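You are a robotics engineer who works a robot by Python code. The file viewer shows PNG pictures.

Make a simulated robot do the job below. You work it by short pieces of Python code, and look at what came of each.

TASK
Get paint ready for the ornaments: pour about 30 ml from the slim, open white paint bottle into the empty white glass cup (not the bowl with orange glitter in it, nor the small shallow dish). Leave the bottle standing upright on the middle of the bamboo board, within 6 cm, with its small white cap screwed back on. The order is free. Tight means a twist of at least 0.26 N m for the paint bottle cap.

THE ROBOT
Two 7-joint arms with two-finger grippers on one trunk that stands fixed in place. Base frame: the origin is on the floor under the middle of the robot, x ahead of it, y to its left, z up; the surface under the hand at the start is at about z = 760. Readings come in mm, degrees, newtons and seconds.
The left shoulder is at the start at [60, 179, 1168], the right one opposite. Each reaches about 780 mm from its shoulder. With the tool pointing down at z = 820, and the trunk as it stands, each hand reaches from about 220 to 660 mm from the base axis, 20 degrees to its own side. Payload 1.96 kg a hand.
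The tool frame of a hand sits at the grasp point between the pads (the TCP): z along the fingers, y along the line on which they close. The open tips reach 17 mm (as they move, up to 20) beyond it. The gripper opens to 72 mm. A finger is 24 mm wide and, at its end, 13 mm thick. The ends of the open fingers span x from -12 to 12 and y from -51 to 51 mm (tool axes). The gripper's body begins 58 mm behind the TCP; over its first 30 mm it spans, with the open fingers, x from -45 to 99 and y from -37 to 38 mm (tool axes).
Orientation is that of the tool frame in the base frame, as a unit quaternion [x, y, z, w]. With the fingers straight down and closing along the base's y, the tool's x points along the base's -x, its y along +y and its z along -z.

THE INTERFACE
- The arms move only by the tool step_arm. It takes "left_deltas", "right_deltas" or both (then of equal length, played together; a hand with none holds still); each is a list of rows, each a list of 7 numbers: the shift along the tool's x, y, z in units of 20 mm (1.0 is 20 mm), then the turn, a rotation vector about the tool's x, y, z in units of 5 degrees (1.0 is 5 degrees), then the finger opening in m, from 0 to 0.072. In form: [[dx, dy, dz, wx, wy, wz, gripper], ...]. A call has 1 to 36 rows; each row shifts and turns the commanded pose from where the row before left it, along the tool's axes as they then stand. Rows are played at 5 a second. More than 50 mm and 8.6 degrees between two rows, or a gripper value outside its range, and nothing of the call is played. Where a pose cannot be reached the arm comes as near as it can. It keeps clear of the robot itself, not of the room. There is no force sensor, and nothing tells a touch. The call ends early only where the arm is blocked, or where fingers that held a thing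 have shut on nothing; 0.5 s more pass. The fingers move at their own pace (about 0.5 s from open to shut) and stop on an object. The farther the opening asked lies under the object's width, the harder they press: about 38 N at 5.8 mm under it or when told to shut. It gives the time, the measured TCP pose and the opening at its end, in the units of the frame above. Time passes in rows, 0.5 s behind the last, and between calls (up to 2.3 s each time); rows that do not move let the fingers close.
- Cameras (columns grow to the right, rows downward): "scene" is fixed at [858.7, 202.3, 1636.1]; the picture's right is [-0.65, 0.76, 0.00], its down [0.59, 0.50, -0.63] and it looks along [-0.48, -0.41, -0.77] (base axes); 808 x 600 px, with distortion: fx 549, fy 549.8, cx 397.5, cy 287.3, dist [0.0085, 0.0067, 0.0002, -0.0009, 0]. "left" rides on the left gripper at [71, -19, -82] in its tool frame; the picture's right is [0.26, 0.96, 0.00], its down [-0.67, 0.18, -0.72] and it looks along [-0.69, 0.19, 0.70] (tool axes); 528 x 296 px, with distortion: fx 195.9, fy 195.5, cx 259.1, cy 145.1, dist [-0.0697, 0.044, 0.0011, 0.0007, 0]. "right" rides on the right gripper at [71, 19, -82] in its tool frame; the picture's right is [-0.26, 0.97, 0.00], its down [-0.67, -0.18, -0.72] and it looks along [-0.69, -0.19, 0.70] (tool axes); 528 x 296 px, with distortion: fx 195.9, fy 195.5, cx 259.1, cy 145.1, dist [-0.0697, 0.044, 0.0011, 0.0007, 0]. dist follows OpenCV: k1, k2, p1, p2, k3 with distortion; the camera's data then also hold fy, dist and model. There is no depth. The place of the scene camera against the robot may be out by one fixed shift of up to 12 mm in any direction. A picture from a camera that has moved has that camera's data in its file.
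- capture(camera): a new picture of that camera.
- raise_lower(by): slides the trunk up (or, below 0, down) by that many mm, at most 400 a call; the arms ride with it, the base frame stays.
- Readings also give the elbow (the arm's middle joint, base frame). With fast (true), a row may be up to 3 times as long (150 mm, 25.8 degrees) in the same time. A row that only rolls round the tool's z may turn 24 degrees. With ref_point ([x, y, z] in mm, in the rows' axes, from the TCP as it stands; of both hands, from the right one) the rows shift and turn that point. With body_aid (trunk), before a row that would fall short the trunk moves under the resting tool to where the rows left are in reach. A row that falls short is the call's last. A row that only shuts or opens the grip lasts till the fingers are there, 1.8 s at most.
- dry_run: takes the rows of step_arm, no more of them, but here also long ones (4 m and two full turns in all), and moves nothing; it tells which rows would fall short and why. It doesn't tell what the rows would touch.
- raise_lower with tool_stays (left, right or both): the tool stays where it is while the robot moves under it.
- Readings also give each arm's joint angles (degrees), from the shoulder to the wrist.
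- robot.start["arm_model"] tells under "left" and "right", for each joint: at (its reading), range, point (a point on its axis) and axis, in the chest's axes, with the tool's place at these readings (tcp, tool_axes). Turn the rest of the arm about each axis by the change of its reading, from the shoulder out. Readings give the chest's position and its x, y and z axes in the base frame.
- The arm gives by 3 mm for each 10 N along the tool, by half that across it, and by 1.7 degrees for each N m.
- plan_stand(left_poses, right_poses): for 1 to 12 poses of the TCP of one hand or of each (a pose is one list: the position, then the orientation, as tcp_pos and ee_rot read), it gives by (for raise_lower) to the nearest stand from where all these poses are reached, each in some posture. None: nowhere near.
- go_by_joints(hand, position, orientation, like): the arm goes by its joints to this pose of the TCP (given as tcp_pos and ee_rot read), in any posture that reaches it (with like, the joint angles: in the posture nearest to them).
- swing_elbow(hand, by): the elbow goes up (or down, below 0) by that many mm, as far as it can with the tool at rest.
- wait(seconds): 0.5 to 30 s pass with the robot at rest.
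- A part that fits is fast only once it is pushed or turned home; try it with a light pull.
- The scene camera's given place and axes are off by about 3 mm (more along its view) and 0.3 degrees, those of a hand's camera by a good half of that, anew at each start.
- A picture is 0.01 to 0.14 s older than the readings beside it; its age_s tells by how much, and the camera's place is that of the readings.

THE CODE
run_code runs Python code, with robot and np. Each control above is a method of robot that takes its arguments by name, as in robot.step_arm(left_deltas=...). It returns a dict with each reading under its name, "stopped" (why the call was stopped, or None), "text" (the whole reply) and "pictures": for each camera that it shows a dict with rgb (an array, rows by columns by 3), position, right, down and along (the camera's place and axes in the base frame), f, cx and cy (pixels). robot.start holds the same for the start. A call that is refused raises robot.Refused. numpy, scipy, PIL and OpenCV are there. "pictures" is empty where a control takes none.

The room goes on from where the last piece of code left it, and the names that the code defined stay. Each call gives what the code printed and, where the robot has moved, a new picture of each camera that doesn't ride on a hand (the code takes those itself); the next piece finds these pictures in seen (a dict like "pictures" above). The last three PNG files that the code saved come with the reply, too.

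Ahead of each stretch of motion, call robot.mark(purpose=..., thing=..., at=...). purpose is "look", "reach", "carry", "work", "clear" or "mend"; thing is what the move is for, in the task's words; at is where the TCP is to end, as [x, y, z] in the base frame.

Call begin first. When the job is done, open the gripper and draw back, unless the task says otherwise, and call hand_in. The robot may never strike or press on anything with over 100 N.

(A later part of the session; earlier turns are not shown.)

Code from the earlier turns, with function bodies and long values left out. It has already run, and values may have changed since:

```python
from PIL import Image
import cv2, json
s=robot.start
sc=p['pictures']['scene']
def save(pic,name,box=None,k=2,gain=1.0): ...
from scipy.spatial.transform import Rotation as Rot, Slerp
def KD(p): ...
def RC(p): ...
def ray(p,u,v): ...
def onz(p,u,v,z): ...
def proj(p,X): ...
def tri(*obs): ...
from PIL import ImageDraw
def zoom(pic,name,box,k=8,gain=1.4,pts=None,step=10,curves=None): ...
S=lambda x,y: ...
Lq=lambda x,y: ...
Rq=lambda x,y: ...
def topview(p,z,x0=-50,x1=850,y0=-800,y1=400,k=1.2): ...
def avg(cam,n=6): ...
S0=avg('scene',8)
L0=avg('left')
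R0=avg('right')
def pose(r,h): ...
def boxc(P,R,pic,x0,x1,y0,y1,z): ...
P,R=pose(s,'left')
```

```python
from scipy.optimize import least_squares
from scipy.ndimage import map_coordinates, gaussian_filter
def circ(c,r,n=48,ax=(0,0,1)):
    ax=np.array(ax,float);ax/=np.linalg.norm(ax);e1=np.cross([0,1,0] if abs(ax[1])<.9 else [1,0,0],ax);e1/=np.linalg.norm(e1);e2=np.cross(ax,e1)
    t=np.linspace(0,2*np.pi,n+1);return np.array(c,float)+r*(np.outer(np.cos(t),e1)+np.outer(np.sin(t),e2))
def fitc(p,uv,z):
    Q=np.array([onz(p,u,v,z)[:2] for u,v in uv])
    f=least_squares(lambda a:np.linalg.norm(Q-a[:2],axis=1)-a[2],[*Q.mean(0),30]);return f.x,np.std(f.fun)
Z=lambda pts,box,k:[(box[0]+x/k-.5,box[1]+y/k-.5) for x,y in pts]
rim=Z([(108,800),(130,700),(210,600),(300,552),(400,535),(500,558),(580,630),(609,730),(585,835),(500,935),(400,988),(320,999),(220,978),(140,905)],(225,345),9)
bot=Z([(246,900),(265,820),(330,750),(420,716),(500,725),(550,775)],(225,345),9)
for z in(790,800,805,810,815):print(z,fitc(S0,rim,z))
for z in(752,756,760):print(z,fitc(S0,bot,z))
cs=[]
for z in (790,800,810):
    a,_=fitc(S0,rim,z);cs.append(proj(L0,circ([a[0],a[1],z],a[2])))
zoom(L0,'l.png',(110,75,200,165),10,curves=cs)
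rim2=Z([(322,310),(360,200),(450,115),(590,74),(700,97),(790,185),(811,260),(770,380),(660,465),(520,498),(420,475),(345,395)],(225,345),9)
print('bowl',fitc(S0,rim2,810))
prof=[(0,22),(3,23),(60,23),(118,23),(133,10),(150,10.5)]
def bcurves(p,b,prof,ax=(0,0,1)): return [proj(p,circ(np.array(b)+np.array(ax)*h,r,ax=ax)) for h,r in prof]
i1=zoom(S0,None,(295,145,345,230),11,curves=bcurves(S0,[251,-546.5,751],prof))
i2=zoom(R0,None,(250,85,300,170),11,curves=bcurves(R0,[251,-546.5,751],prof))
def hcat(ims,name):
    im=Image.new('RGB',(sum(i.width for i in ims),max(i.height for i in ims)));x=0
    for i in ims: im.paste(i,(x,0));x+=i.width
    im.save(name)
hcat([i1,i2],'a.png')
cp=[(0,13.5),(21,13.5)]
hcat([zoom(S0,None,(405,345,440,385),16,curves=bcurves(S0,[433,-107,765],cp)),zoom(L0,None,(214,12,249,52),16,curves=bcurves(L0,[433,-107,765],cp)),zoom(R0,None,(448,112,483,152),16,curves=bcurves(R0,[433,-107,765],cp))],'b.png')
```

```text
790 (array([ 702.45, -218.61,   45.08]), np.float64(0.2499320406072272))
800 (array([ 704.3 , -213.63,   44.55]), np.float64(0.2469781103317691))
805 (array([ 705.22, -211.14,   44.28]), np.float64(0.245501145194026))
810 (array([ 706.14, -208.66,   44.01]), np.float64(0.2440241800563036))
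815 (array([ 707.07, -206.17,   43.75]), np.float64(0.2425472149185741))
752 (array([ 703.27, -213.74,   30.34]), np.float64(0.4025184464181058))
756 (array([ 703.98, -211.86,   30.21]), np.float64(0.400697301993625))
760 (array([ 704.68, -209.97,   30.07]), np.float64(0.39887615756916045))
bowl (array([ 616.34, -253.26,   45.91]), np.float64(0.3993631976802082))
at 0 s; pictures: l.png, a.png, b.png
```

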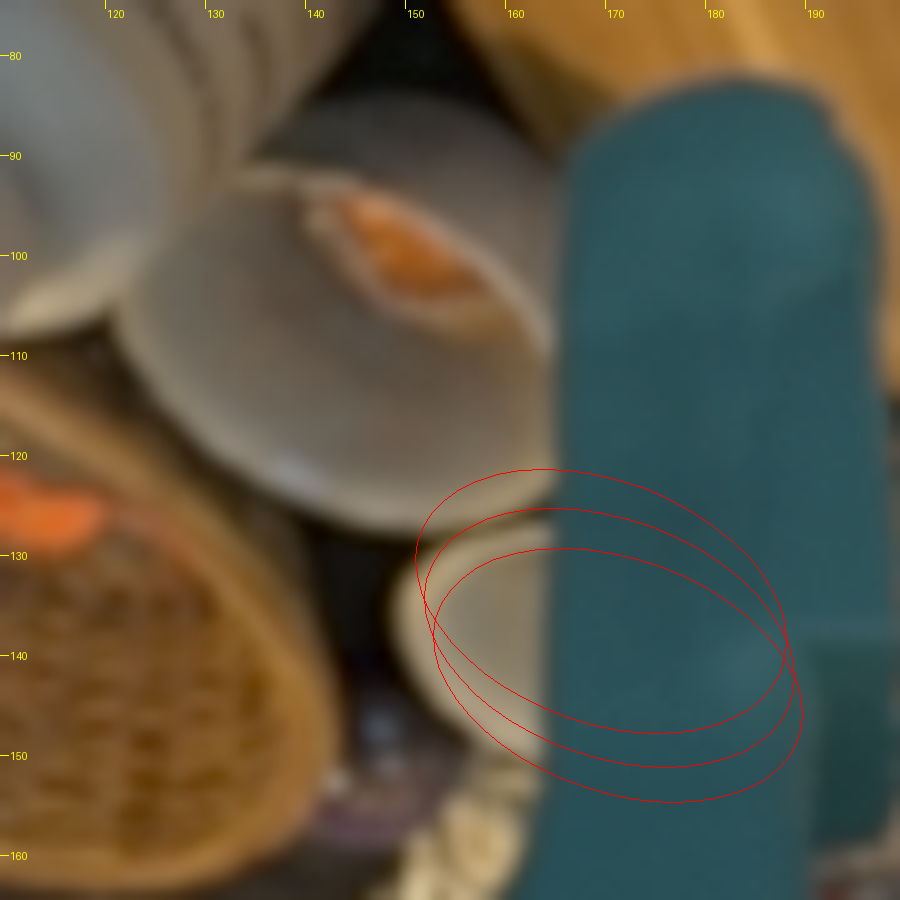

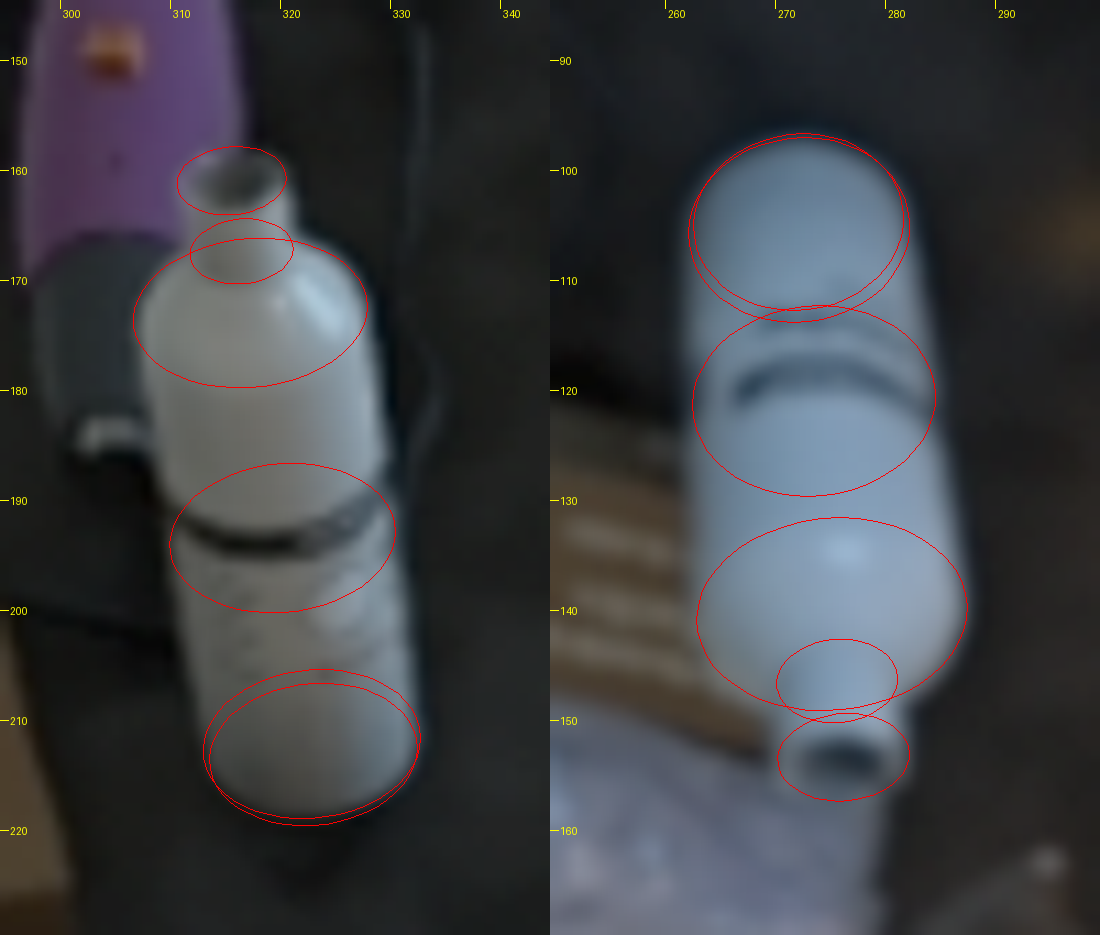

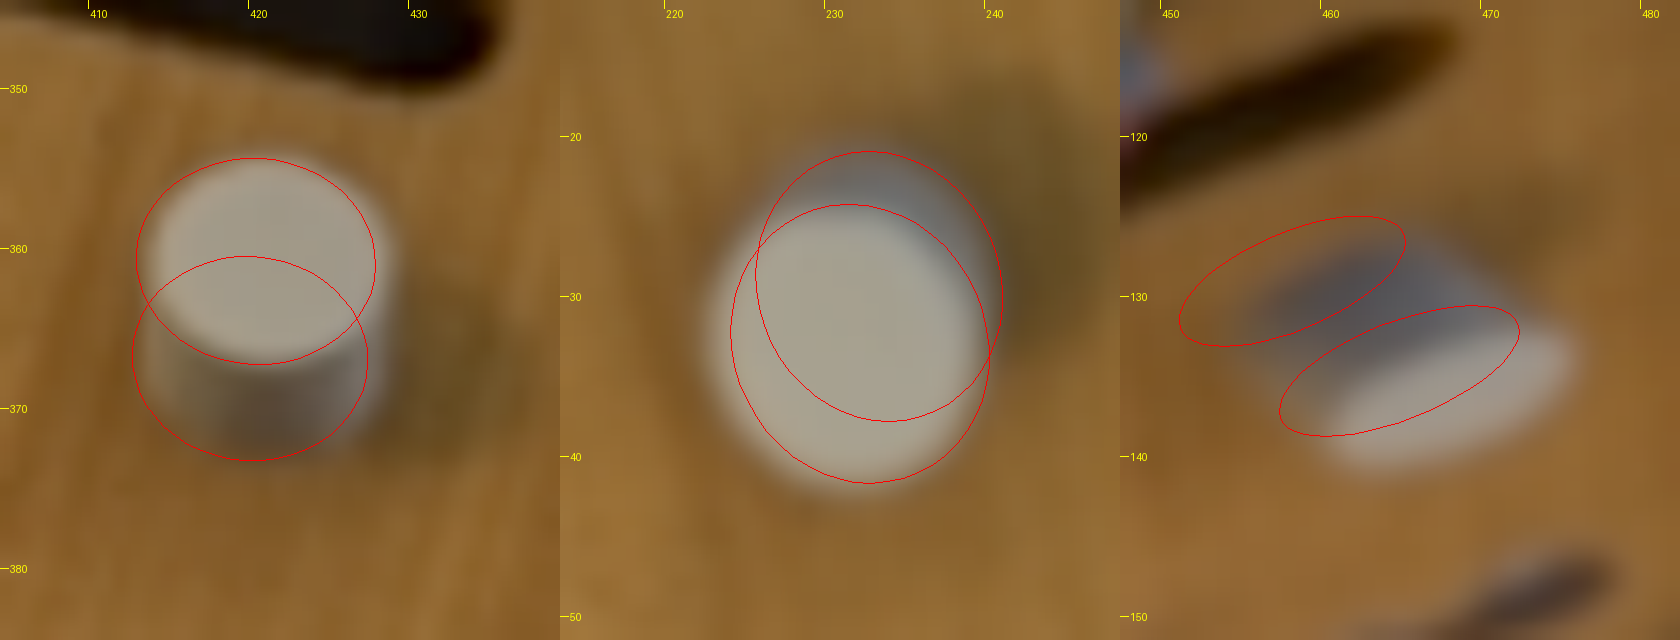

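```python
def RH(psi,p):
    psi,p=np.radians([psi,p]);z=np.array([np.cos(p)*np.cos(psi),np.cos(p)*np.sin(psi),-np.sin(p)]);y=np.array([-np.sin(psi),np.cos(psi),0]);return Rot.from_matrix(np.array([np.cross(y,z),y,z]).T)
A=lambda *a:np.array(a,float)
def rows_from(P,R,seq):
    rows=[]
    for Q,S_,g in seq:
        d=R.inv().apply(np.array(Q,float)-P)/20;w=(R.inv()*S_).as_rotvec(degrees=True)/5
        rows.append([*map(float,d),*map(float,w),float(g)/1000]);P,R=np.array(Q,float),S_
    return rows
cmd={h:[*pose(s,h),72.] for h in('left','right')}
PG=10;HG=98
def pourR(psi,phi,th):
    ax=A(-np.sin(np.radians(phi)),np.cos(np.radians(phi)),0)
    T=Rot.from_rotvec(ax*th,degrees=True);return T*RH(psi,PG),T
def pourpose(lip,psi,phi,th):
    R,T=pourR(psi,phi,th);d=A(np.cos(np.radians(phi)),np.sin(np.radians(phi)),0)
    return np.array(lip)-T.apply(A(0,0,150-HG)+9*d),R
B=A(251,-546.5,751)
psi=-40;Rg=RH(psi,PG);G=B+A(0,0,HG);hd=A(np.cos(np.radians(psi)),np.sin(np.radians(psi)),0)
lip=A(700,-203,845)
seqR=[(G-75*hd+A(0,0,25),Rg,72),(G,Rg,72),(G+A(0,0,110),Rg,72),(A(370,-260,960),RH(-20,PG),72),(A(550,-140,950),RH(-10,PG),72)]
for th in(45,70,90,110,45): seqR.append((*pourpose(lip+A(0,0,max(0,85-th)*1.5),-10,-60,th),72))
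seqR+=[(A(535,-90,930),RH(0,PG),72),(A(535,-90,862),RH(0,PG),46)]
for q in seqR: print(q[0],q[1].apply([0,0,1]),q[0]-188*q[1].apply([0,0,1]))
seqL=[(A(433,-107,830),RH(60,90),45),(A(433,-107,785),RH(60,90),45),(A(433,-90,860),RH(70,90),26),(A(430,120,960),RH(110,90),26)]
seqL+=[seqL[-1]]*(len(seqR)-len(seqL))
seqL+=[(A(535,-90,960),RH(135,90),26)]+[(A(535,-90,914),RH(135-a,90),26) for a in range(0,331,30)]
seqR+=[seqR[-1]]*(len(seqL)-len(seqR))
r=robot.dry_run(left_deltas=rows_from(*cmd['left'][:2],seqL),right_deltas=rows_from(*cmd['right'][:2],seqR));print(r)
topview(S0,763,290,780,-310,130,2.2).save('a.png')
```

```text
[ 193.55 -498.29  874.  ] [ 0.75 -0.63 -0.17] [  51.72 -379.28  906.65]
[ 251.  -546.5  849. ] [ 0.75 -0.63 -0.17] [ 109.17 -427.49  881.65]
[ 251.  -546.5  959. ] [ 0.75 -0.63 -0.17] [ 109.17 -427.49  991.65]
[ 370. -260.  960.] [ 0.93 -0.34 -0.17] [ 196.02 -196.68  992.65]
[ 550. -140.  950.] [ 0.97 -0.17 -0.17] [ 367.67 -107.85  982.65]
[ 678.43 -165.65  874.59] [ 0.82  0.1  -0.57] [ 525.07 -183.67  981.83]
[ 674.03 -158.02  858.17] [ 0.68  0.33 -0.65] [ 546.19 -220.25  981.17]
[ 674.   -157.97  854.  ] [ 0.57  0.53 -0.63] [ 567.5  -257.15  973.01]
[ 677.11 -163.35  871.24] [ 0.46  0.71 -0.54] [ 589.97 -296.08  971.91]
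[ 678.43 -165.65  874.59] [ 0.82  0.1  -0.57] [ 525.07 -183.67  981.83]
[535. -90. 930.] [ 0.98  0.   -0.17] [349.86 -90.   962.65]
[535. -90. 862.] [ 0.98  0.   -0.17] [349.86 -90.   894.65]
{'stopped': None, 'text': 'left hand would fall short: row 13, 14, 15, 16, 17, 18, 19, 20, 21, 22, 23, 24, 25 (row 13: joint 6 at its end (1 is at the shoulder); short by 36.0 mm and 4.0 degrees; another posture of the arm reaches the last pose; with body_aid the robot looks for a place from which the rows are in reach)\nright hand would fall short: row 1, 2, 3, 4, 5, 6 (row 1: joint 7 at its end (1 is at the shoulder); short by 98.0 mm and 40.0 degrees; another posture of the arm reaches the last pose; with body_aid the robot looks for a place from which the rows are in reach)', 'left hand would fall short': 'row 13, 14, 15, 16, 17, 18, 19, 20, 21, 22, 23, 24, 25 (row 13: joint 6 at its end (1 is at the shoulder); short by 36.0 mm and 4.0 degrees; another posture of the arm reaches the last pose; with body_aid the robot looks for a place from which the rows are in reach)', 'right hand would fall short': 'row 1, 2, 3, 4, 5, 6 (row 1: joint 7 at its end (1 is at the shoulder); short by 98.0 mm and 40.0 degrees; another posture of the arm reaches the last pose; with body_aid the robot looks for a place from which the rows are in reach)', 'pictures': {}}
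at 0 s; pictures: scene, a.png
```

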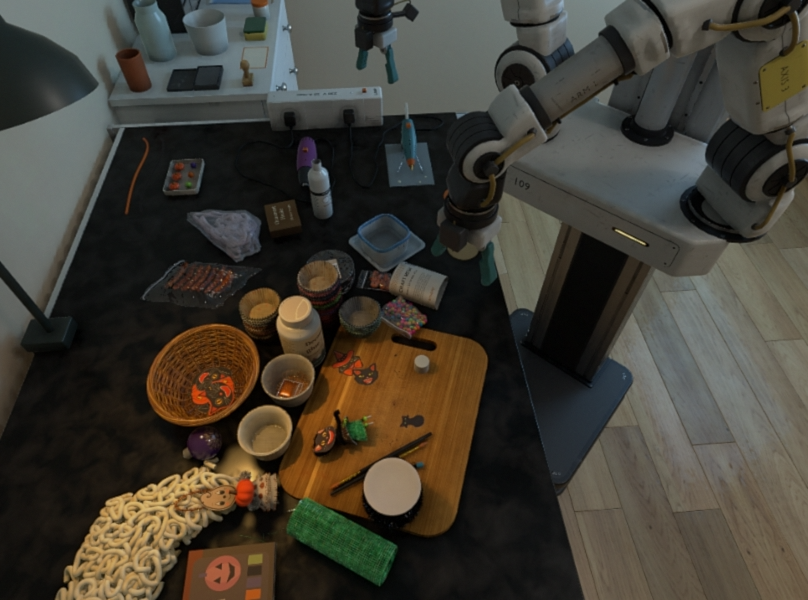

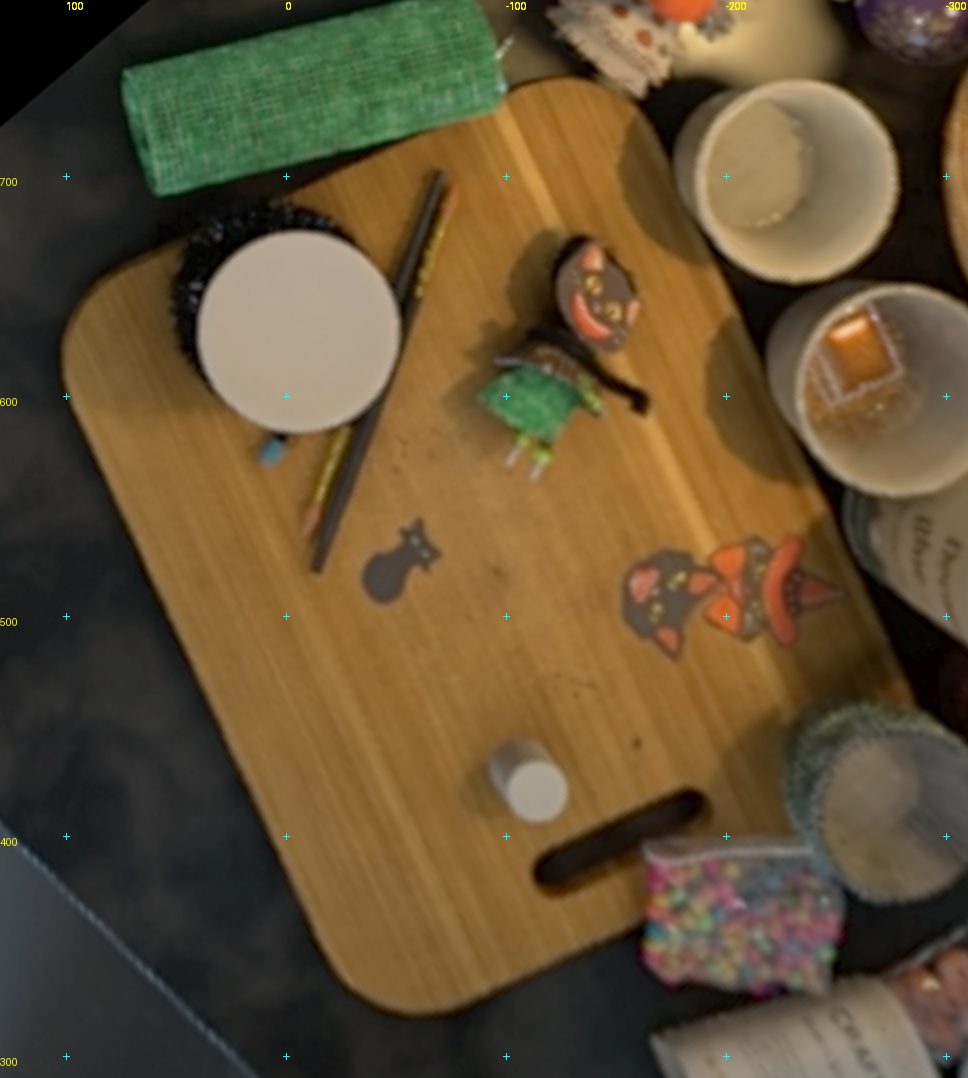

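```python
AM=s['arm_model'];CH=np.array(s['chest position']);CA=np.array(s['chest axes']).T
def fk(h,q,dz=0):
    m=AM[h];R=np.eye(3);t=np.zeros(3);pts=[]
    for i in range(7):
        p=np.array(m['point'][i]);a=np.array(m['axis'][i]);pts.append(R@p+t)
        Ri=Rot.from_rotvec(a/np.linalg.norm(a)*np.radians(q[i]-m['at'][i])).as_matrix()
        t=t+R@(p-Ri@p);R=R@Ri
    P=R@np.array(m['tcp'])+t;T=R@np.array(m['tool_axes']).T;o=CH+A(0,0,dz)
    return CA@P+o,Rot.from_matrix(CA@T),np.array(pts)@CA.T+o
def ik(h,P,R,q0,dz=0,w3=.02):
    def f(q):
        p,r_,_=fk(h,q,dz);return np.r_[p-P,(r_.inv()*R).as_rotvec(degrees=True)*3,w3*q[2],.003*(q-q0)]
    o=least_squares(f,np.array(q0,float));return o.x,np.linalg.norm(o.fun[:6])
np.set_printoptions(precision=1,suppress=True,linewidth=160)
for psi in(-40,-55,-65):
    hd=A(np.cos(np.radians(psi)),np.sin(np.radians(psi)),0);q=A(70,50,0,110,0,-70,0)
    for P in(G-80*hd+A(0,0,70),G-60*hd+A(0,0,20),G,G+A(0,0,100)):
        q,e=ik('right',P,RH(psi,PG),q);print(psi,P,q,round(e,1),fk('right',q)[2][[3,5]].ravel())
for dz in (0,40):
  for P,R,_ in seqR[3:13]:
    q,e=ik('right',P,R,q,dz);print(dz,P,q,round(e,1))
for dz in(0,40):
  for P,y in[(A(433,-107,785),60),(A(503,-90,950),135),(A(503,-90,914),135),(A(430,120,960),110)]:
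    q,e=ik('left',P,RH(y,90),A(-30,40,0,80,0,50,y+30),dz);print('L',dz,P,q,round(e,1))
print('glue gun tip',onz(S0,411,168,800),onz(S0,411,168,760),'stick',onz(S0,406,103,800),onz(S0,406,103,880))
print('tub rim',tri((S0,386,213.5),(R0,349,84)),tri((S0,409.5,233),(R0,398,79)))
print('trunk corner',[onz(S0,676,263,z) for z in(1040,1068)],[onz(S0,506,163,z) for z in(1040,1068)])
zoom(S0,'a.png',(330,85,470,320),5,1.7)
```

```text
-40 [ 189.7 -495.1  919. ] [ 91.9  62.7  -1.2 134.1 -51.6 -91.2 -12.6] 0.0 [  51.4 -433.4 1261.3   47.9 -376.1  951.6]
-40 [ 205.  -507.9  869. ] [ 89.4  73.6   0.1 123.2 -48.4 -91.  -12.8] 0.0 [  63.2 -446.6 1211.3   63.2 -388.9  901.6]
-40 [ 251.  -546.5  849. ] [ 79.7  76.8   0.5 112.5 -38.8 -86.9  -6.3] 0.0 [ 109.3 -444.1 1196.2  109.2 -427.5  881.6]
-40 [ 251.  -546.5  949. ] [ 79.   54.6   0.  129.1 -38.6 -82.9  -2.4] 0.0 [ 106.3 -413.6 1296.3  109.2 -427.5  981.6]
-55 [ 205.1 -481.   919. ] [  74.9   65.4   -0.5  140.1  -20.5 -104.1   -8.3] 0.0 [ 128.  -428.8 1249.    98.9 -329.3  951.6]
-55 [ 216.6 -497.4  869. ] [  73.6   75.6    0.1  128.3  -18.7 -102.6   -7.7] 0.0 [ 136.8 -436.9 1201.9  110.4 -345.7  901.6]
-55 [ 251.  -546.5  849. ] [ 69.2  77.2   0.3 116.  -13.9 -92.8  -3.5] 0.0 [ 156.9 -431.  1194.3  144.8 -394.8  881.6]
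-55 [ 251.  -546.5  949. ] [ 68.8  54.6   0.  133.  -13.6 -87.4  -1.8] 0.0 [ 147.3 -401.7 1296.5  144.8 -394.8  981.6]
-65 [ 217.2 -474.   919. ] [  59.4   66.     0.5  140.8    6.  -106.7    2.3] 0.0 [ 193.3 -402.1 1246.7  139.  -306.2  951.6]
-65 [ 225.6 -492.1  869. ] [  59.4   75.9    0.   128.9    5.8 -104.7    2.4] 0.0 [ 198.3 -410.4 1200.3  147.4 -324.3  901.6]
-65 [ 251.  -546.5  849. ] [ 60.7  77.3  -0.1 116.5   4.2 -93.7   1.1] 0.0 [ 193.2 -414.1 1193.9  172.8 -378.7  881.6]
-65 [ 251.  -546.5  949. ] [ 60.8  54.6  -0.  133.5   4.1 -88.1   0.6] 0.0 [ 177.7 -387.4 1296.4  172.8 -378.7  981.6]
0 [ 370. -260.  960.] [  11.    56.4    1.9  149.8   10.6 -106.1    3.2] 0.0
0 [ 550. -140.  950.] [-12.   56.3   0.8 117.   23.2 -74.   -3.3] 0.0
0 [ 678.4 -165.6  874.6] [  2.   70.4   1.8  76.8 -14.8 -22.7  49. ] 0.0
0 [ 674.  -158.   858.2] [  4.9  74.3  -0.1  68.2 -73.4 -24.  122.8] 0.0
0 [ 674. -158.  854.] [  8.6  81.1  -0.5  55.2 -97.9 -38.2 160.1] 0.0
0 [ 677.1 -163.3  871.2] [  12.5   91.1   -0.2   35.1 -107.7  -56.2  187. ] 0.0
0 [ 678.4 -165.6  874.6] [   2.7   70.5    2.8   76.8 -194.3   22.6  227.5] 0.0
0 [535. -90. 930.] [ -17.3   60.    -0.3  116.9 -162.7   77.   179.3] 0.0
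0 [535. -90. 862.] [ -16.9   74.4   -0.   105.9 -163.1   80.2  180.1] 0.0
0 [535. -90. 862.] [ -16.9   74.4   -0.   105.9 -163.1   80.2  180.1] 0.0
40 [ 370. -260.  960.] [   6.    67.1   -1.   142.7 -166.   108.7  187.9] 0.0
40 [ 550. -140.  950.] [ -12.3   64.7    0.6  111.3 -157.1   76.5  178. ] 0.0
40 [ 678.4 -165.6  874.6] [   1.7   78.     1.5   70.4 -194.5   23.9  228.7] 0.0
40 [ 674.  -158.   858.2] [   4.9   82.1   -0.1   61.  -251.8   24.2  301.1] 0.0
40 [ 674. -158.  854.] [   8.6   90.1   -0.6   45.6 -278.5   38.3  341.1] 0.0
40 [ 677.1 -163.3  871.2] [  12.4  106.3   -0.5   13.6 -291.    57.5  373.9] 3.4
40 [ 678.4 -165.6  874.6] [   2.2   78.1    2.1   70.4 -374.3  -23.9  407.8] 0.0
40 [535. -90. 930.] [ -17.3   68.5   -0.3  110.8 -342.9  -79.2  360.1] 0.0
40 [535. -90. 862.] [ -16.9   82.7   -0.    98.1 -343.1  -80.8  360.3] 0.0
40 [535. -90. 862.] [ -16.9   82.7   -0.    98.1 -343.1  -80.8  360.2] 0.0
L 0 [ 433. -107.  785.] [-37.6  72.8  -0.1  73.7   0.1  33.5  97.5] 0.0
L 0 [503. -90. 950.] [-31.3  55.9   0.   69.5   0.   54.6 166.3] 0.0
L 0 [503. -90. 914.] [-31.3  60.6   0.   68.1   0.   51.3 166.3] 0.0
L 0 [430. 120. 960.] [ -9.2  30.2  -0.1 114.6   0.1  35.1 119. ] 0.0
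L 40 [ 433. -107.  785.] [-37.6  80.6  -0.1  66.8   0.1  32.6  97.5] 0.0
L 40 [503. -90. 950.] [-31.3  61.1   0.   67.9   0.   51.  166.3] 0.0
L 40 [503. -90. 914.] [-31.3  66.5  -0.   65.2   0.   48.3 166.3] 0.0
L 40 [430. 120. 960.] [ -9.1  36.9   0.  113.5  -0.   29.6 119.1] 0.0
glue gun tip [  38.  -456.7  800. ] [  -1.3 -488.2  760. ] stick [-165.7 -642.9  800. ] [ -67.7 -562.   880. ]
tub rim (array([ 202.8, -394.3,  808. ]), [np.float64(2.1), np.float64(2.1)]) (array([ 215.3, -312.8,  810.2]), [np.float64(1.1), np.float64(1.1)])
trunk corner [array([ 190.3,  163.5, 1040. ]), array([ 221.7,  165.4, 1068. ])] [array([ 157. , -151.9, 1040. ]), array([ 189.9, -135.2, 1068. ])]
at 0 s; pictures: a.png
```

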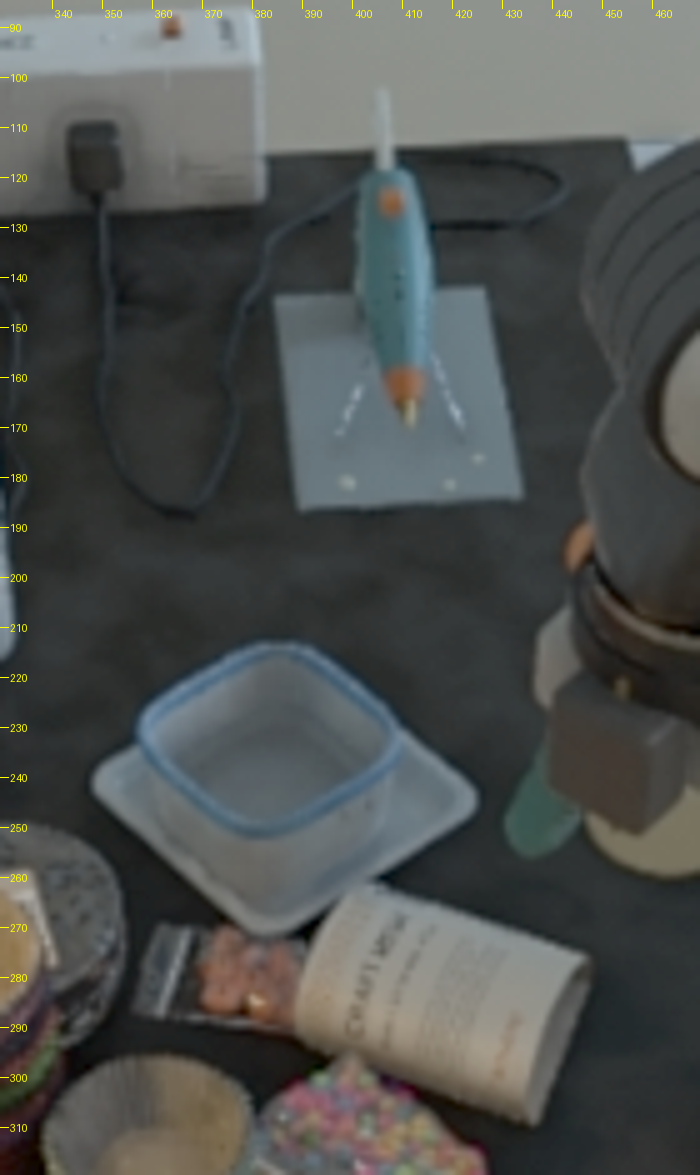

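```python
from scipy.interpolate import PchipInterpolator
log=[];last=dict(s)
def path(h,wps,v=28,w=6.5,n=None,ease=True,start=None):
    W=[tuple(start or cmd[h])]+[(np.array(p,float),r,g) for p,r,g in wps]
    c=[0]
    for a,b in zip(W,W[1:]): c.append(c[-1]+max(np.linalg.norm(b[0]-a[0])/v,np.degrees((a[1].inv()*b[1]).magnitude())/w,1e-3))
    c=np.array(c);N=n or max(1,int(np.ceil(c[-1]*(1.25 if ease else 1))))
    t=np.arange(1,N+1)/N
    if ease:
        a=.2;t=np.where(t<a,t*t/(2*a),np.where(t>1-a,1-a-(1-t)**2/(2*a),t-a/2))/(1-a)
    u=np.clip(t*c[-1],0,c[-1]);Pp=PchipInterpolator(c,[x[0] for x in W])(u);Rr=Slerp(c,Rot.concatenate([x[1] for x in W]))(u);g=np.interp(u,c,[x[2] for x in W])
    return [(Pp[i],Rr[i],g[i]) for i in range(N)]
def rep(r):
    for h in('left','right'):
        P,R=pose(r,h);print(h,'P',P,'dP',P-cmd[h][0],'dR(tool)',np.round((cmd[h][1].inv()*R).as_rotvec(degrees=True),2).tolist(),'open',r[h+'_opening'],'q',r[h+'_joint angles'])
    print('t',r['t'],'stopped',r['stopped'],'chest',r['chest position'])
def play(dry=False,quiet=False,**seqs):
    global last
    kw={h+'_deltas':rows_from(cmd[h][0],cmd[h][1],q) for h,q in seqs.items()}
    if dry: r=robot.dry_run(**kw);print(len(list(kw.values())[0]),r['text']);return r
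    r=robot.step_arm(**kw)
    for h,q in seqs.items(): cmd[h]=list(q[-1])
    last={**last,**r};log.append((r,{h:list(cmd[h]) for h in cmd}))
    if not quiet or r['stopped']: rep(last)
    return r
robot.mark(purpose='reach',thing='small white cap',at=[433,-107,785])
q=path('left',[(A(428,-102,890),RH(42,90),54)])
r=play(left=q);print(r['text']);print(r['pictures'].keys())
L1=avg('left',4);L1['tcp']=pose(last,'left');L0['tcp']=pose(s,'left');R0['tcp']=pose(s,'right')
for p in(L0,L1):
    P,R=p['tcp'];print(R.inv().apply(p['position']-P),np.round(R.inv().apply(RC(p).T),4).tolist())
zoom(L1,'l.png',(0,0,528,296),3,1.2,curves=bcurves(L1,[433,-107,765],cp),step=50)
```

```text
left P [ 428.6 -100.9  890.1] dP [0.6 1.1 0.1] dR(tool) [0.0, 0.0, 0.06] open 53.3 q [-42.1, 53.4, -6.6, 88.0, 8.5, 38.9, 73.5]
right P [  68.4 -527.3 1049.7] dP [ 0.2 -0.3  0. ] dR(tool) [0.0, 0.11, 0.0] open 72.0 q [87.9, 12.5, -1.0, 119.8, 0.2, 47.7, -89.0]
t 3.1 stopped None chest [1.4, -1.5, 1167.9]
t: 3.1
left_tcp_pos: [428.6, -100.9, 890.1]
left_ee_rot: [-0.358, 0.934, 0.0, 0.0]
left_opening: 53.3
left_joint angles: [-42.1, 53.4, -6.6, 88.0, 8.5, 38.9, 73.5]
left_elbow: [239.5, 23.0, 1299.2]
right_tcp_pos: [68.4, -527.3, 1049.7]
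right_ee_rot: [0.0, 1.0, 0.0, -0.001]
right_opening: 72.0
right_joint angles: [87.9, 12.5, -1.0, 119.8, 0.2, 47.7, -89.0]
right_elbow: [63.8, -272.0, 1424.4]
left joints allow a turn about the tool's z of: [280.0, -120.0]
trunk travel left (down, up): [-713.0, 277.0]
chest position: [1.4, -1.5, 1167.9]
chest axes: [[1.0, 0.0, -0.0008], [0.0, 1.0, 0.0018], [0.0008, -0.0018, 1.0]]
dict_keys([])
[ 70.2 -21.1 -83. ] [[0.2607, 0.9654, 0.0], [-0.6733, 0.1818, -0.7167], [-0.692, 0.1868, 0.6974]]
[ 72.  -20.3 -83. ] [[0.2632, 0.9647, 0.0023], [-0.673, 0.1853, -0.716], [-0.6912, 0.1869, 0.6981]]
at 3 s; pictures: scene, l.png
```

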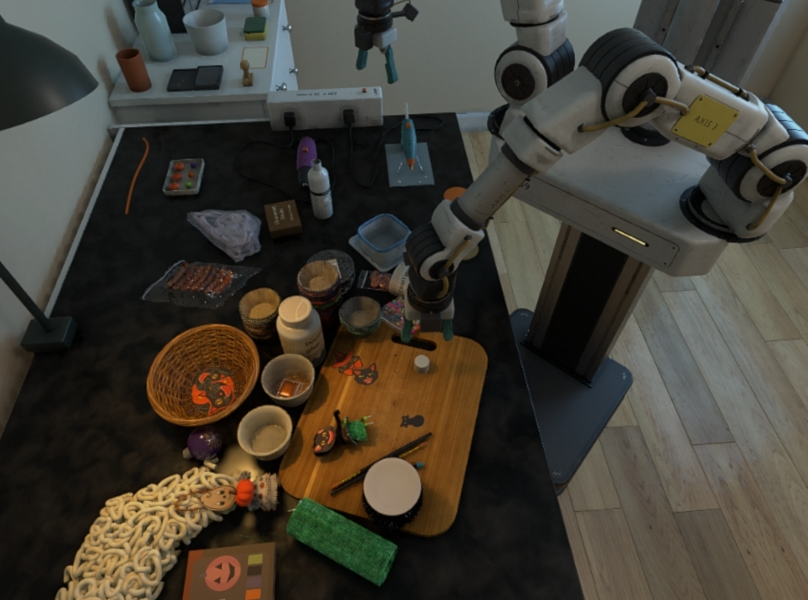

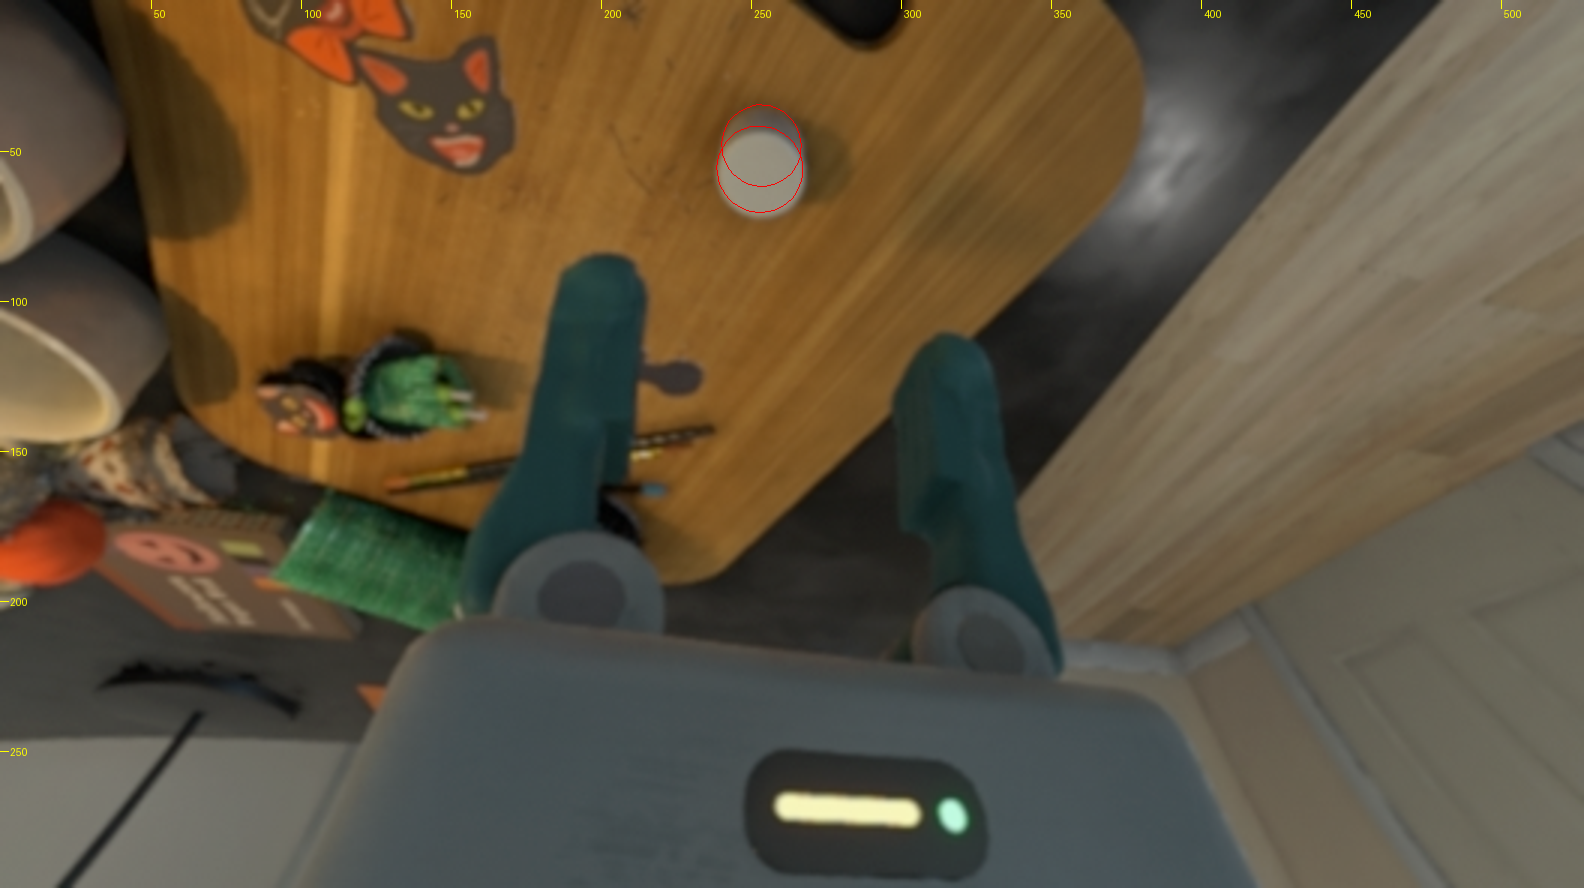

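```python
r=play(left=path('left',[(A(434,-106,815),RH(60,90),46)]))
def snap(h,n=4):
    p=avg(h,n)
    if h!='scene': p['tcp']=pose(last,h);p['cmd']=list(cmd[h])
    return p
L2=snap('left');S2=snap('scene')
P,R=L2['tcp'];print(R.inv().apply(L2['position']-P),np.round(R.inv().apply(RC(L2).T),4).tolist())
zoom(L2,'l.png',(0,0,528,296),3,1.2,curves=bcurves(L2,[434,-106,765],cp),step=50)
hcat([zoom(L1,None,(225,22,285,82),12,1.2),zoom(L2,None,(215,45,305,135),8,1.2)],'a.png')
```

```text
left P [ 432.9 -107.   816.4] dP [-1.1 -1.   1.4] dR(tool) [-0.26, -0.02, -0.16] open 47.3 q [-43.7, 67.3, -9.2, 78.4, 14.8, 35.7, 88.1]
right P [  68.6 -527.4 1049.7] dP [ 0.4 -0.4  0. ] dR(tool) [0.0, 0.11, 0.0] open 72.0 q [87.9, 12.5, -1.0, 119.8, 0.2, 47.7, -89.0]
t 4.3 stopped None chest [1.7, -1.7, 1167.9]
[ 69.9 -20.2 -82.2] [[0.263, 0.9648, 0.0004], [-0.6741, 0.184, -0.7154], [-0.6904, 0.1878, 0.6986]]
at 4 s; pictures: scene, l.png, a.png
```

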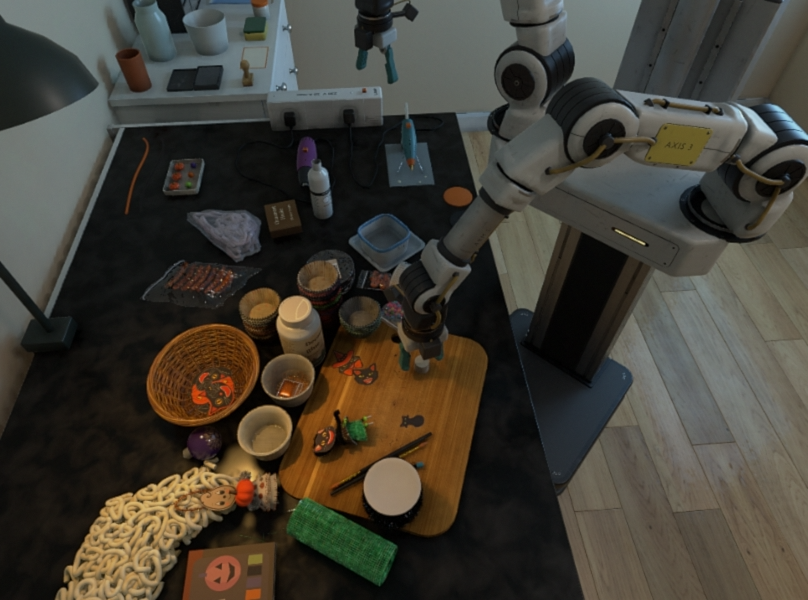

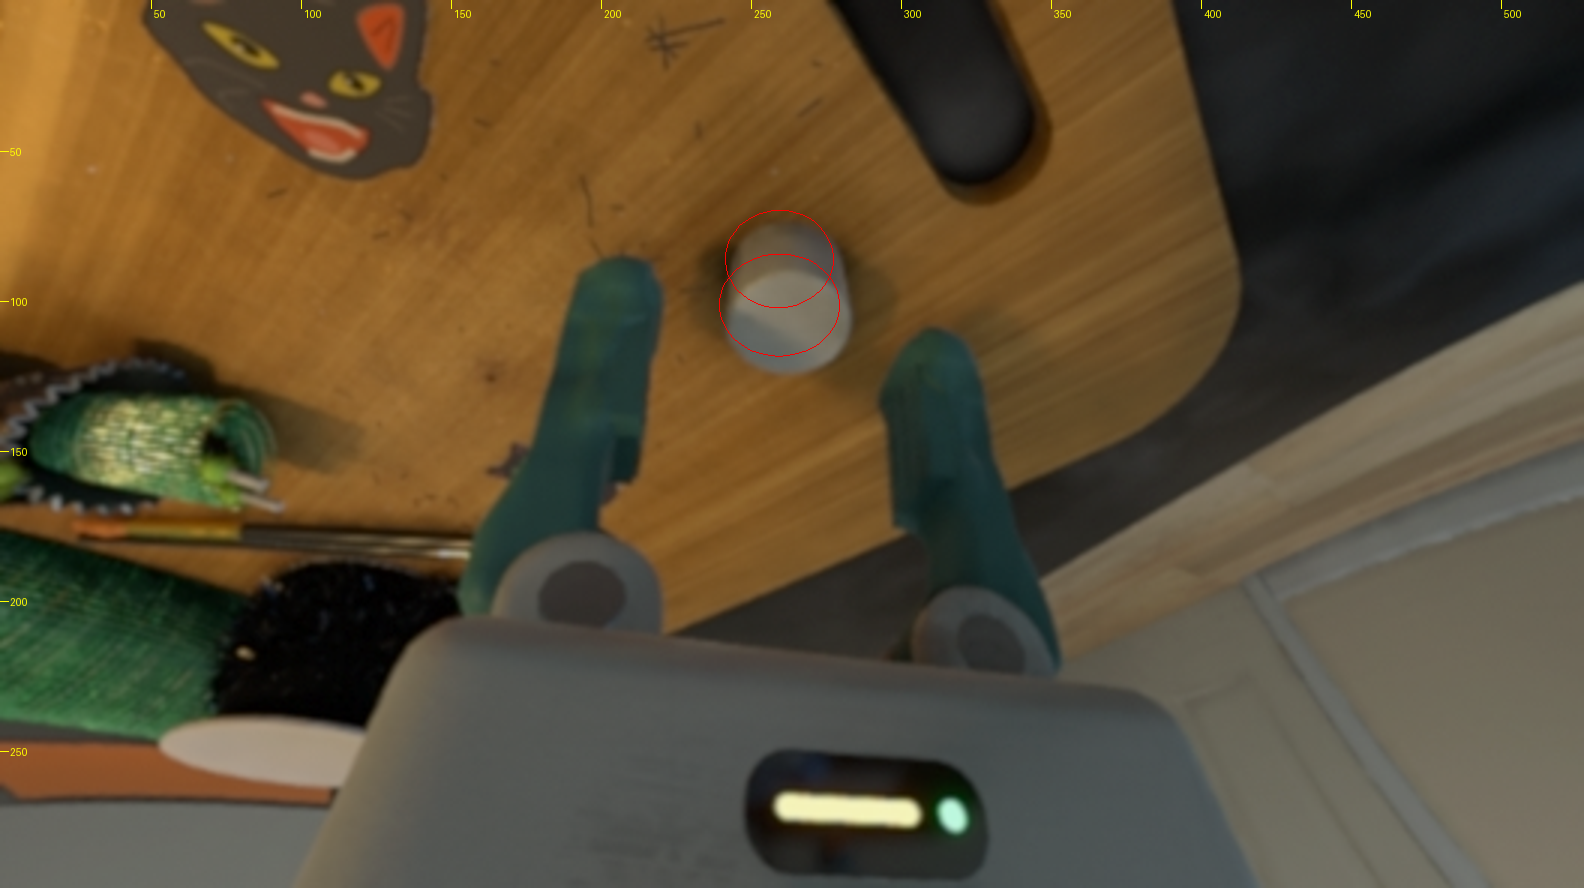

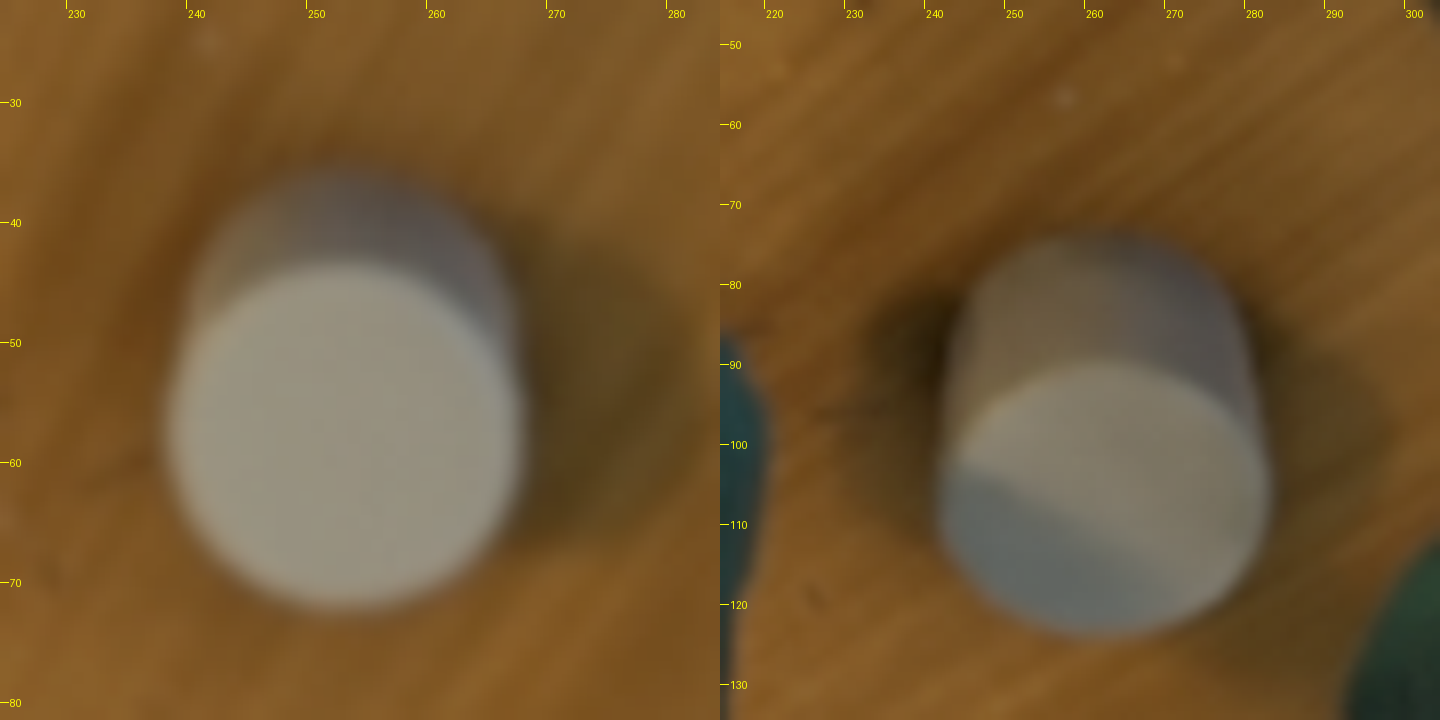

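```python
np.set_printoptions(precision=2,suppress=True,linewidth=160)
def edges(p,c,r,ax=(0,0,1),n=60,w=3,sel=None):
    uv=proj(p,circ(c,r,n,ax))[:-1];t=np.roll(uv,-1,0)-np.roll(uv,1,0);nr=np.c_[t[:,1],-t[:,0]];nr/=np.linalg.norm(nr,axis=1)[:,None]
    ss=np.arange(-w,w+.01,.1);out=[];st=[]
    for i,(a,b) in enumerate(zip(uv,nr)):
        if sel is not None and not sel(a): continue
        xy=a+np.outer(ss,b);val=np.stack([map_coordinates(p['rgbf'][...,k],[xy[:,1],xy[:,0]],order=3,prefilter=False) for k in range(3)],1)
        g=np.linalg.norm(np.gradient((val/255)**2.2,axis=0),axis=1);j=g.argmax()
        if 1<j<len(ss)-2: out.append(xy[j]);st.append(g[j])
    return np.array(out)
def fitc(p,uv,z):
    Q=np.array([onz(p,u,v,z)[:2] for u,v in uv])
    f=least_squares(lambda a:np.linalg.norm(Q-a[:2],axis=1)-a[2],[*Q.mean(0),np.linalg.norm(Q-Q.mean(0),axis=1).mean()],loss='soft_l1',f_scale=.2);return f.x,np.std(f.fun)
obs=[]
for p,uv in((L0,(231.3,33)),(L1,(253,57.8)),(L2,(262.3,106.7)),(S0,(421,361))):
    c=onz(p,*uv,787);e=edges(p,c,13.6,w=2.5);a,sd=fitc(p,e,787);print(a,sd);obs.append((p,*proj(p,[a[0],a[1],787])[0]))
print(tri(*obs[:3]),tri(*obs[1:3]),tri(*obs));capobs=obs
# board height by aligning top views
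def tv(p,z,x0,x1,y0,y1,k=2):
    xs=np.arange(x1,x0,-1/k);ys=np.arange(y1,y0,-1/k);Y,X=np.meshgrid(ys,xs)
    uv=proj(p,np.stack([X,Y,np.full_like(X,z)],-1).reshape(-1,3)).reshape(*X.shape,2).astype('f')
    return cv2.remap(p['rgbf'].astype('f'),uv[...,0],uv[...,1],cv2.INTER_CUBIC)
def match(pa,pb,X,hw=14,sr=8,k=4):
    a=tv(pa,X[2],X[0]-hw,X[0]+hw,X[1]-hw,X[1]+hw,k);b=tv(pb,X[2],X[0]-hw-sr,X[0]+hw+sr,X[1]-hw-sr,X[1]+hw+sr,k)
    m=cv2.matchTemplate(b,a,cv2.TM_CCOEFF_NORMED);i,j=np.unravel_index(m.argmax(),m.shape)
    Y=X+A(sr-i/k,sr-j/k,0);return proj(pb,Y)[0],m.max(),Y-X
feat=[]
for uv,hw in(((105,40),12),((120,22),10),((163,124),9),((222,14),7)):
    X=onz(L2,*uv,765);o=[(L2,*uv)]
    for p in(L1,L0,S0):
        u,m,d=match(L2,p,X,hw);print(round(m,2),d,end=' ');o.append((p,*u))
    print('\n',tri(*o[:2]),tri(*o[:3]),tri(*o));feat.append(o)
P,R=L2['cmd'][:2]
zoom(L2,'l.png',(140,60,370,240),6,1.6,pts=proj(L2,[P]),curves=[boxc(P,R,L2,-12,12,-23,23,z) for z in(-15,0,15)])
zoom(S2,'a.png',(380,315,460,390),12,1.6,pts=proj(S2,[P]),curves=[boxc(P,R,S2,-12,12,-23,23,z) for z in(0,20)])
```

```text
[ 433.32 -108.58   12.94] 0.1714198566938024
[ 433.43 -105.7    13.33] 0.1678717342699965
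[ 432.87 -101.57   13.78] 0.2641605754928661
[ 432.43 -105.41   12.72] 0.17305039990644477
(array([ 431.12, -108.19,  796.1 ]), [np.float64(0.5), np.float64(0.4), np.float64(0.5)]) (array([ 431.04, -109.02,  797.77]), [np.float64(0.2), np.float64(0.2)]) (array([ 432.74, -105.99,  790.01]), [np.float64(2.4), np.float64(0.6), np.float64(2.0), np.float64(1.8)])
0.97 [-2.   -2.25  0.  ] 0.85 [-3.75 -4.5   0.  ] 0.88 [-6.25  0.    0.  ] 
 (array([ 508.93, -165.69,  780.52]), [np.float64(0.3), np.float64(0.3)]) (array([ 510.21, -165.57,  778.71]), [np.float64(0.3), np.float64(0.4), np.float64(0.1)]) (array([ 516.07, -165.1 ,  769.02]), [np.float64(1.5), np.float64(1.0), np.float64(2.6), np.float64(2.8)])
0.94 [-1.5  -2.25  0.  ] 0.75 [-2.5  -4.25  0.  ] 0.79 [-5.25  0.25  0.  ] 
 (array([ 492.46, -171.04,  783.06]), [np.float64(0.3), np.float64(0.3)]) (array([ 495.05, -170.95,  778.9 ]), [np.float64(0.4), np.float64(0.5), np.float64(0.2)]) (array([ 500.41, -170.77,  768.73]), [np.float64(1.3), np.float64(1.0), np.float64(2.4), np.float64(2.7)])
0.64 [ 8. -8.  0.] 0.95 [-3.5  -6.75  0.  ] 0.98 [-5.75 -3.25  0.  ] 
 (array([ 513.45, -106.97,  786.74]), [np.float64(4.5), np.float64(4.5)]) (array([ 519.35, -101.66,  776.73]), [np.float64(3.1), np.float64(6.4), np.float64(3.4)]) (array([522.99, -98.67, 770.48]), [np.float64(2.6), np.float64(7.6), np.float64(3.3), np.float64(4.1)])
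0.62 [ 8. -2.  0.] 0.45 [7.75 2.5  0.  ] 0.47 [6.   6.75 0.  ] 
 (array([ 437.37, -162.01,  803.73]), [np.float64(2.5), np.float64(2.5)]) (array([ 447.97, -157.48,  766.52]), [np.float64(5.0), np.float64(3.5), np.float64(3.5)]) (array([ 448.78, -156.25,  761.46]), [np.float64(4.9), np.float64(4.8), np.float64(3.2), np.float64(4.0)])
at 4 s; pictures: l.png, a.png
```

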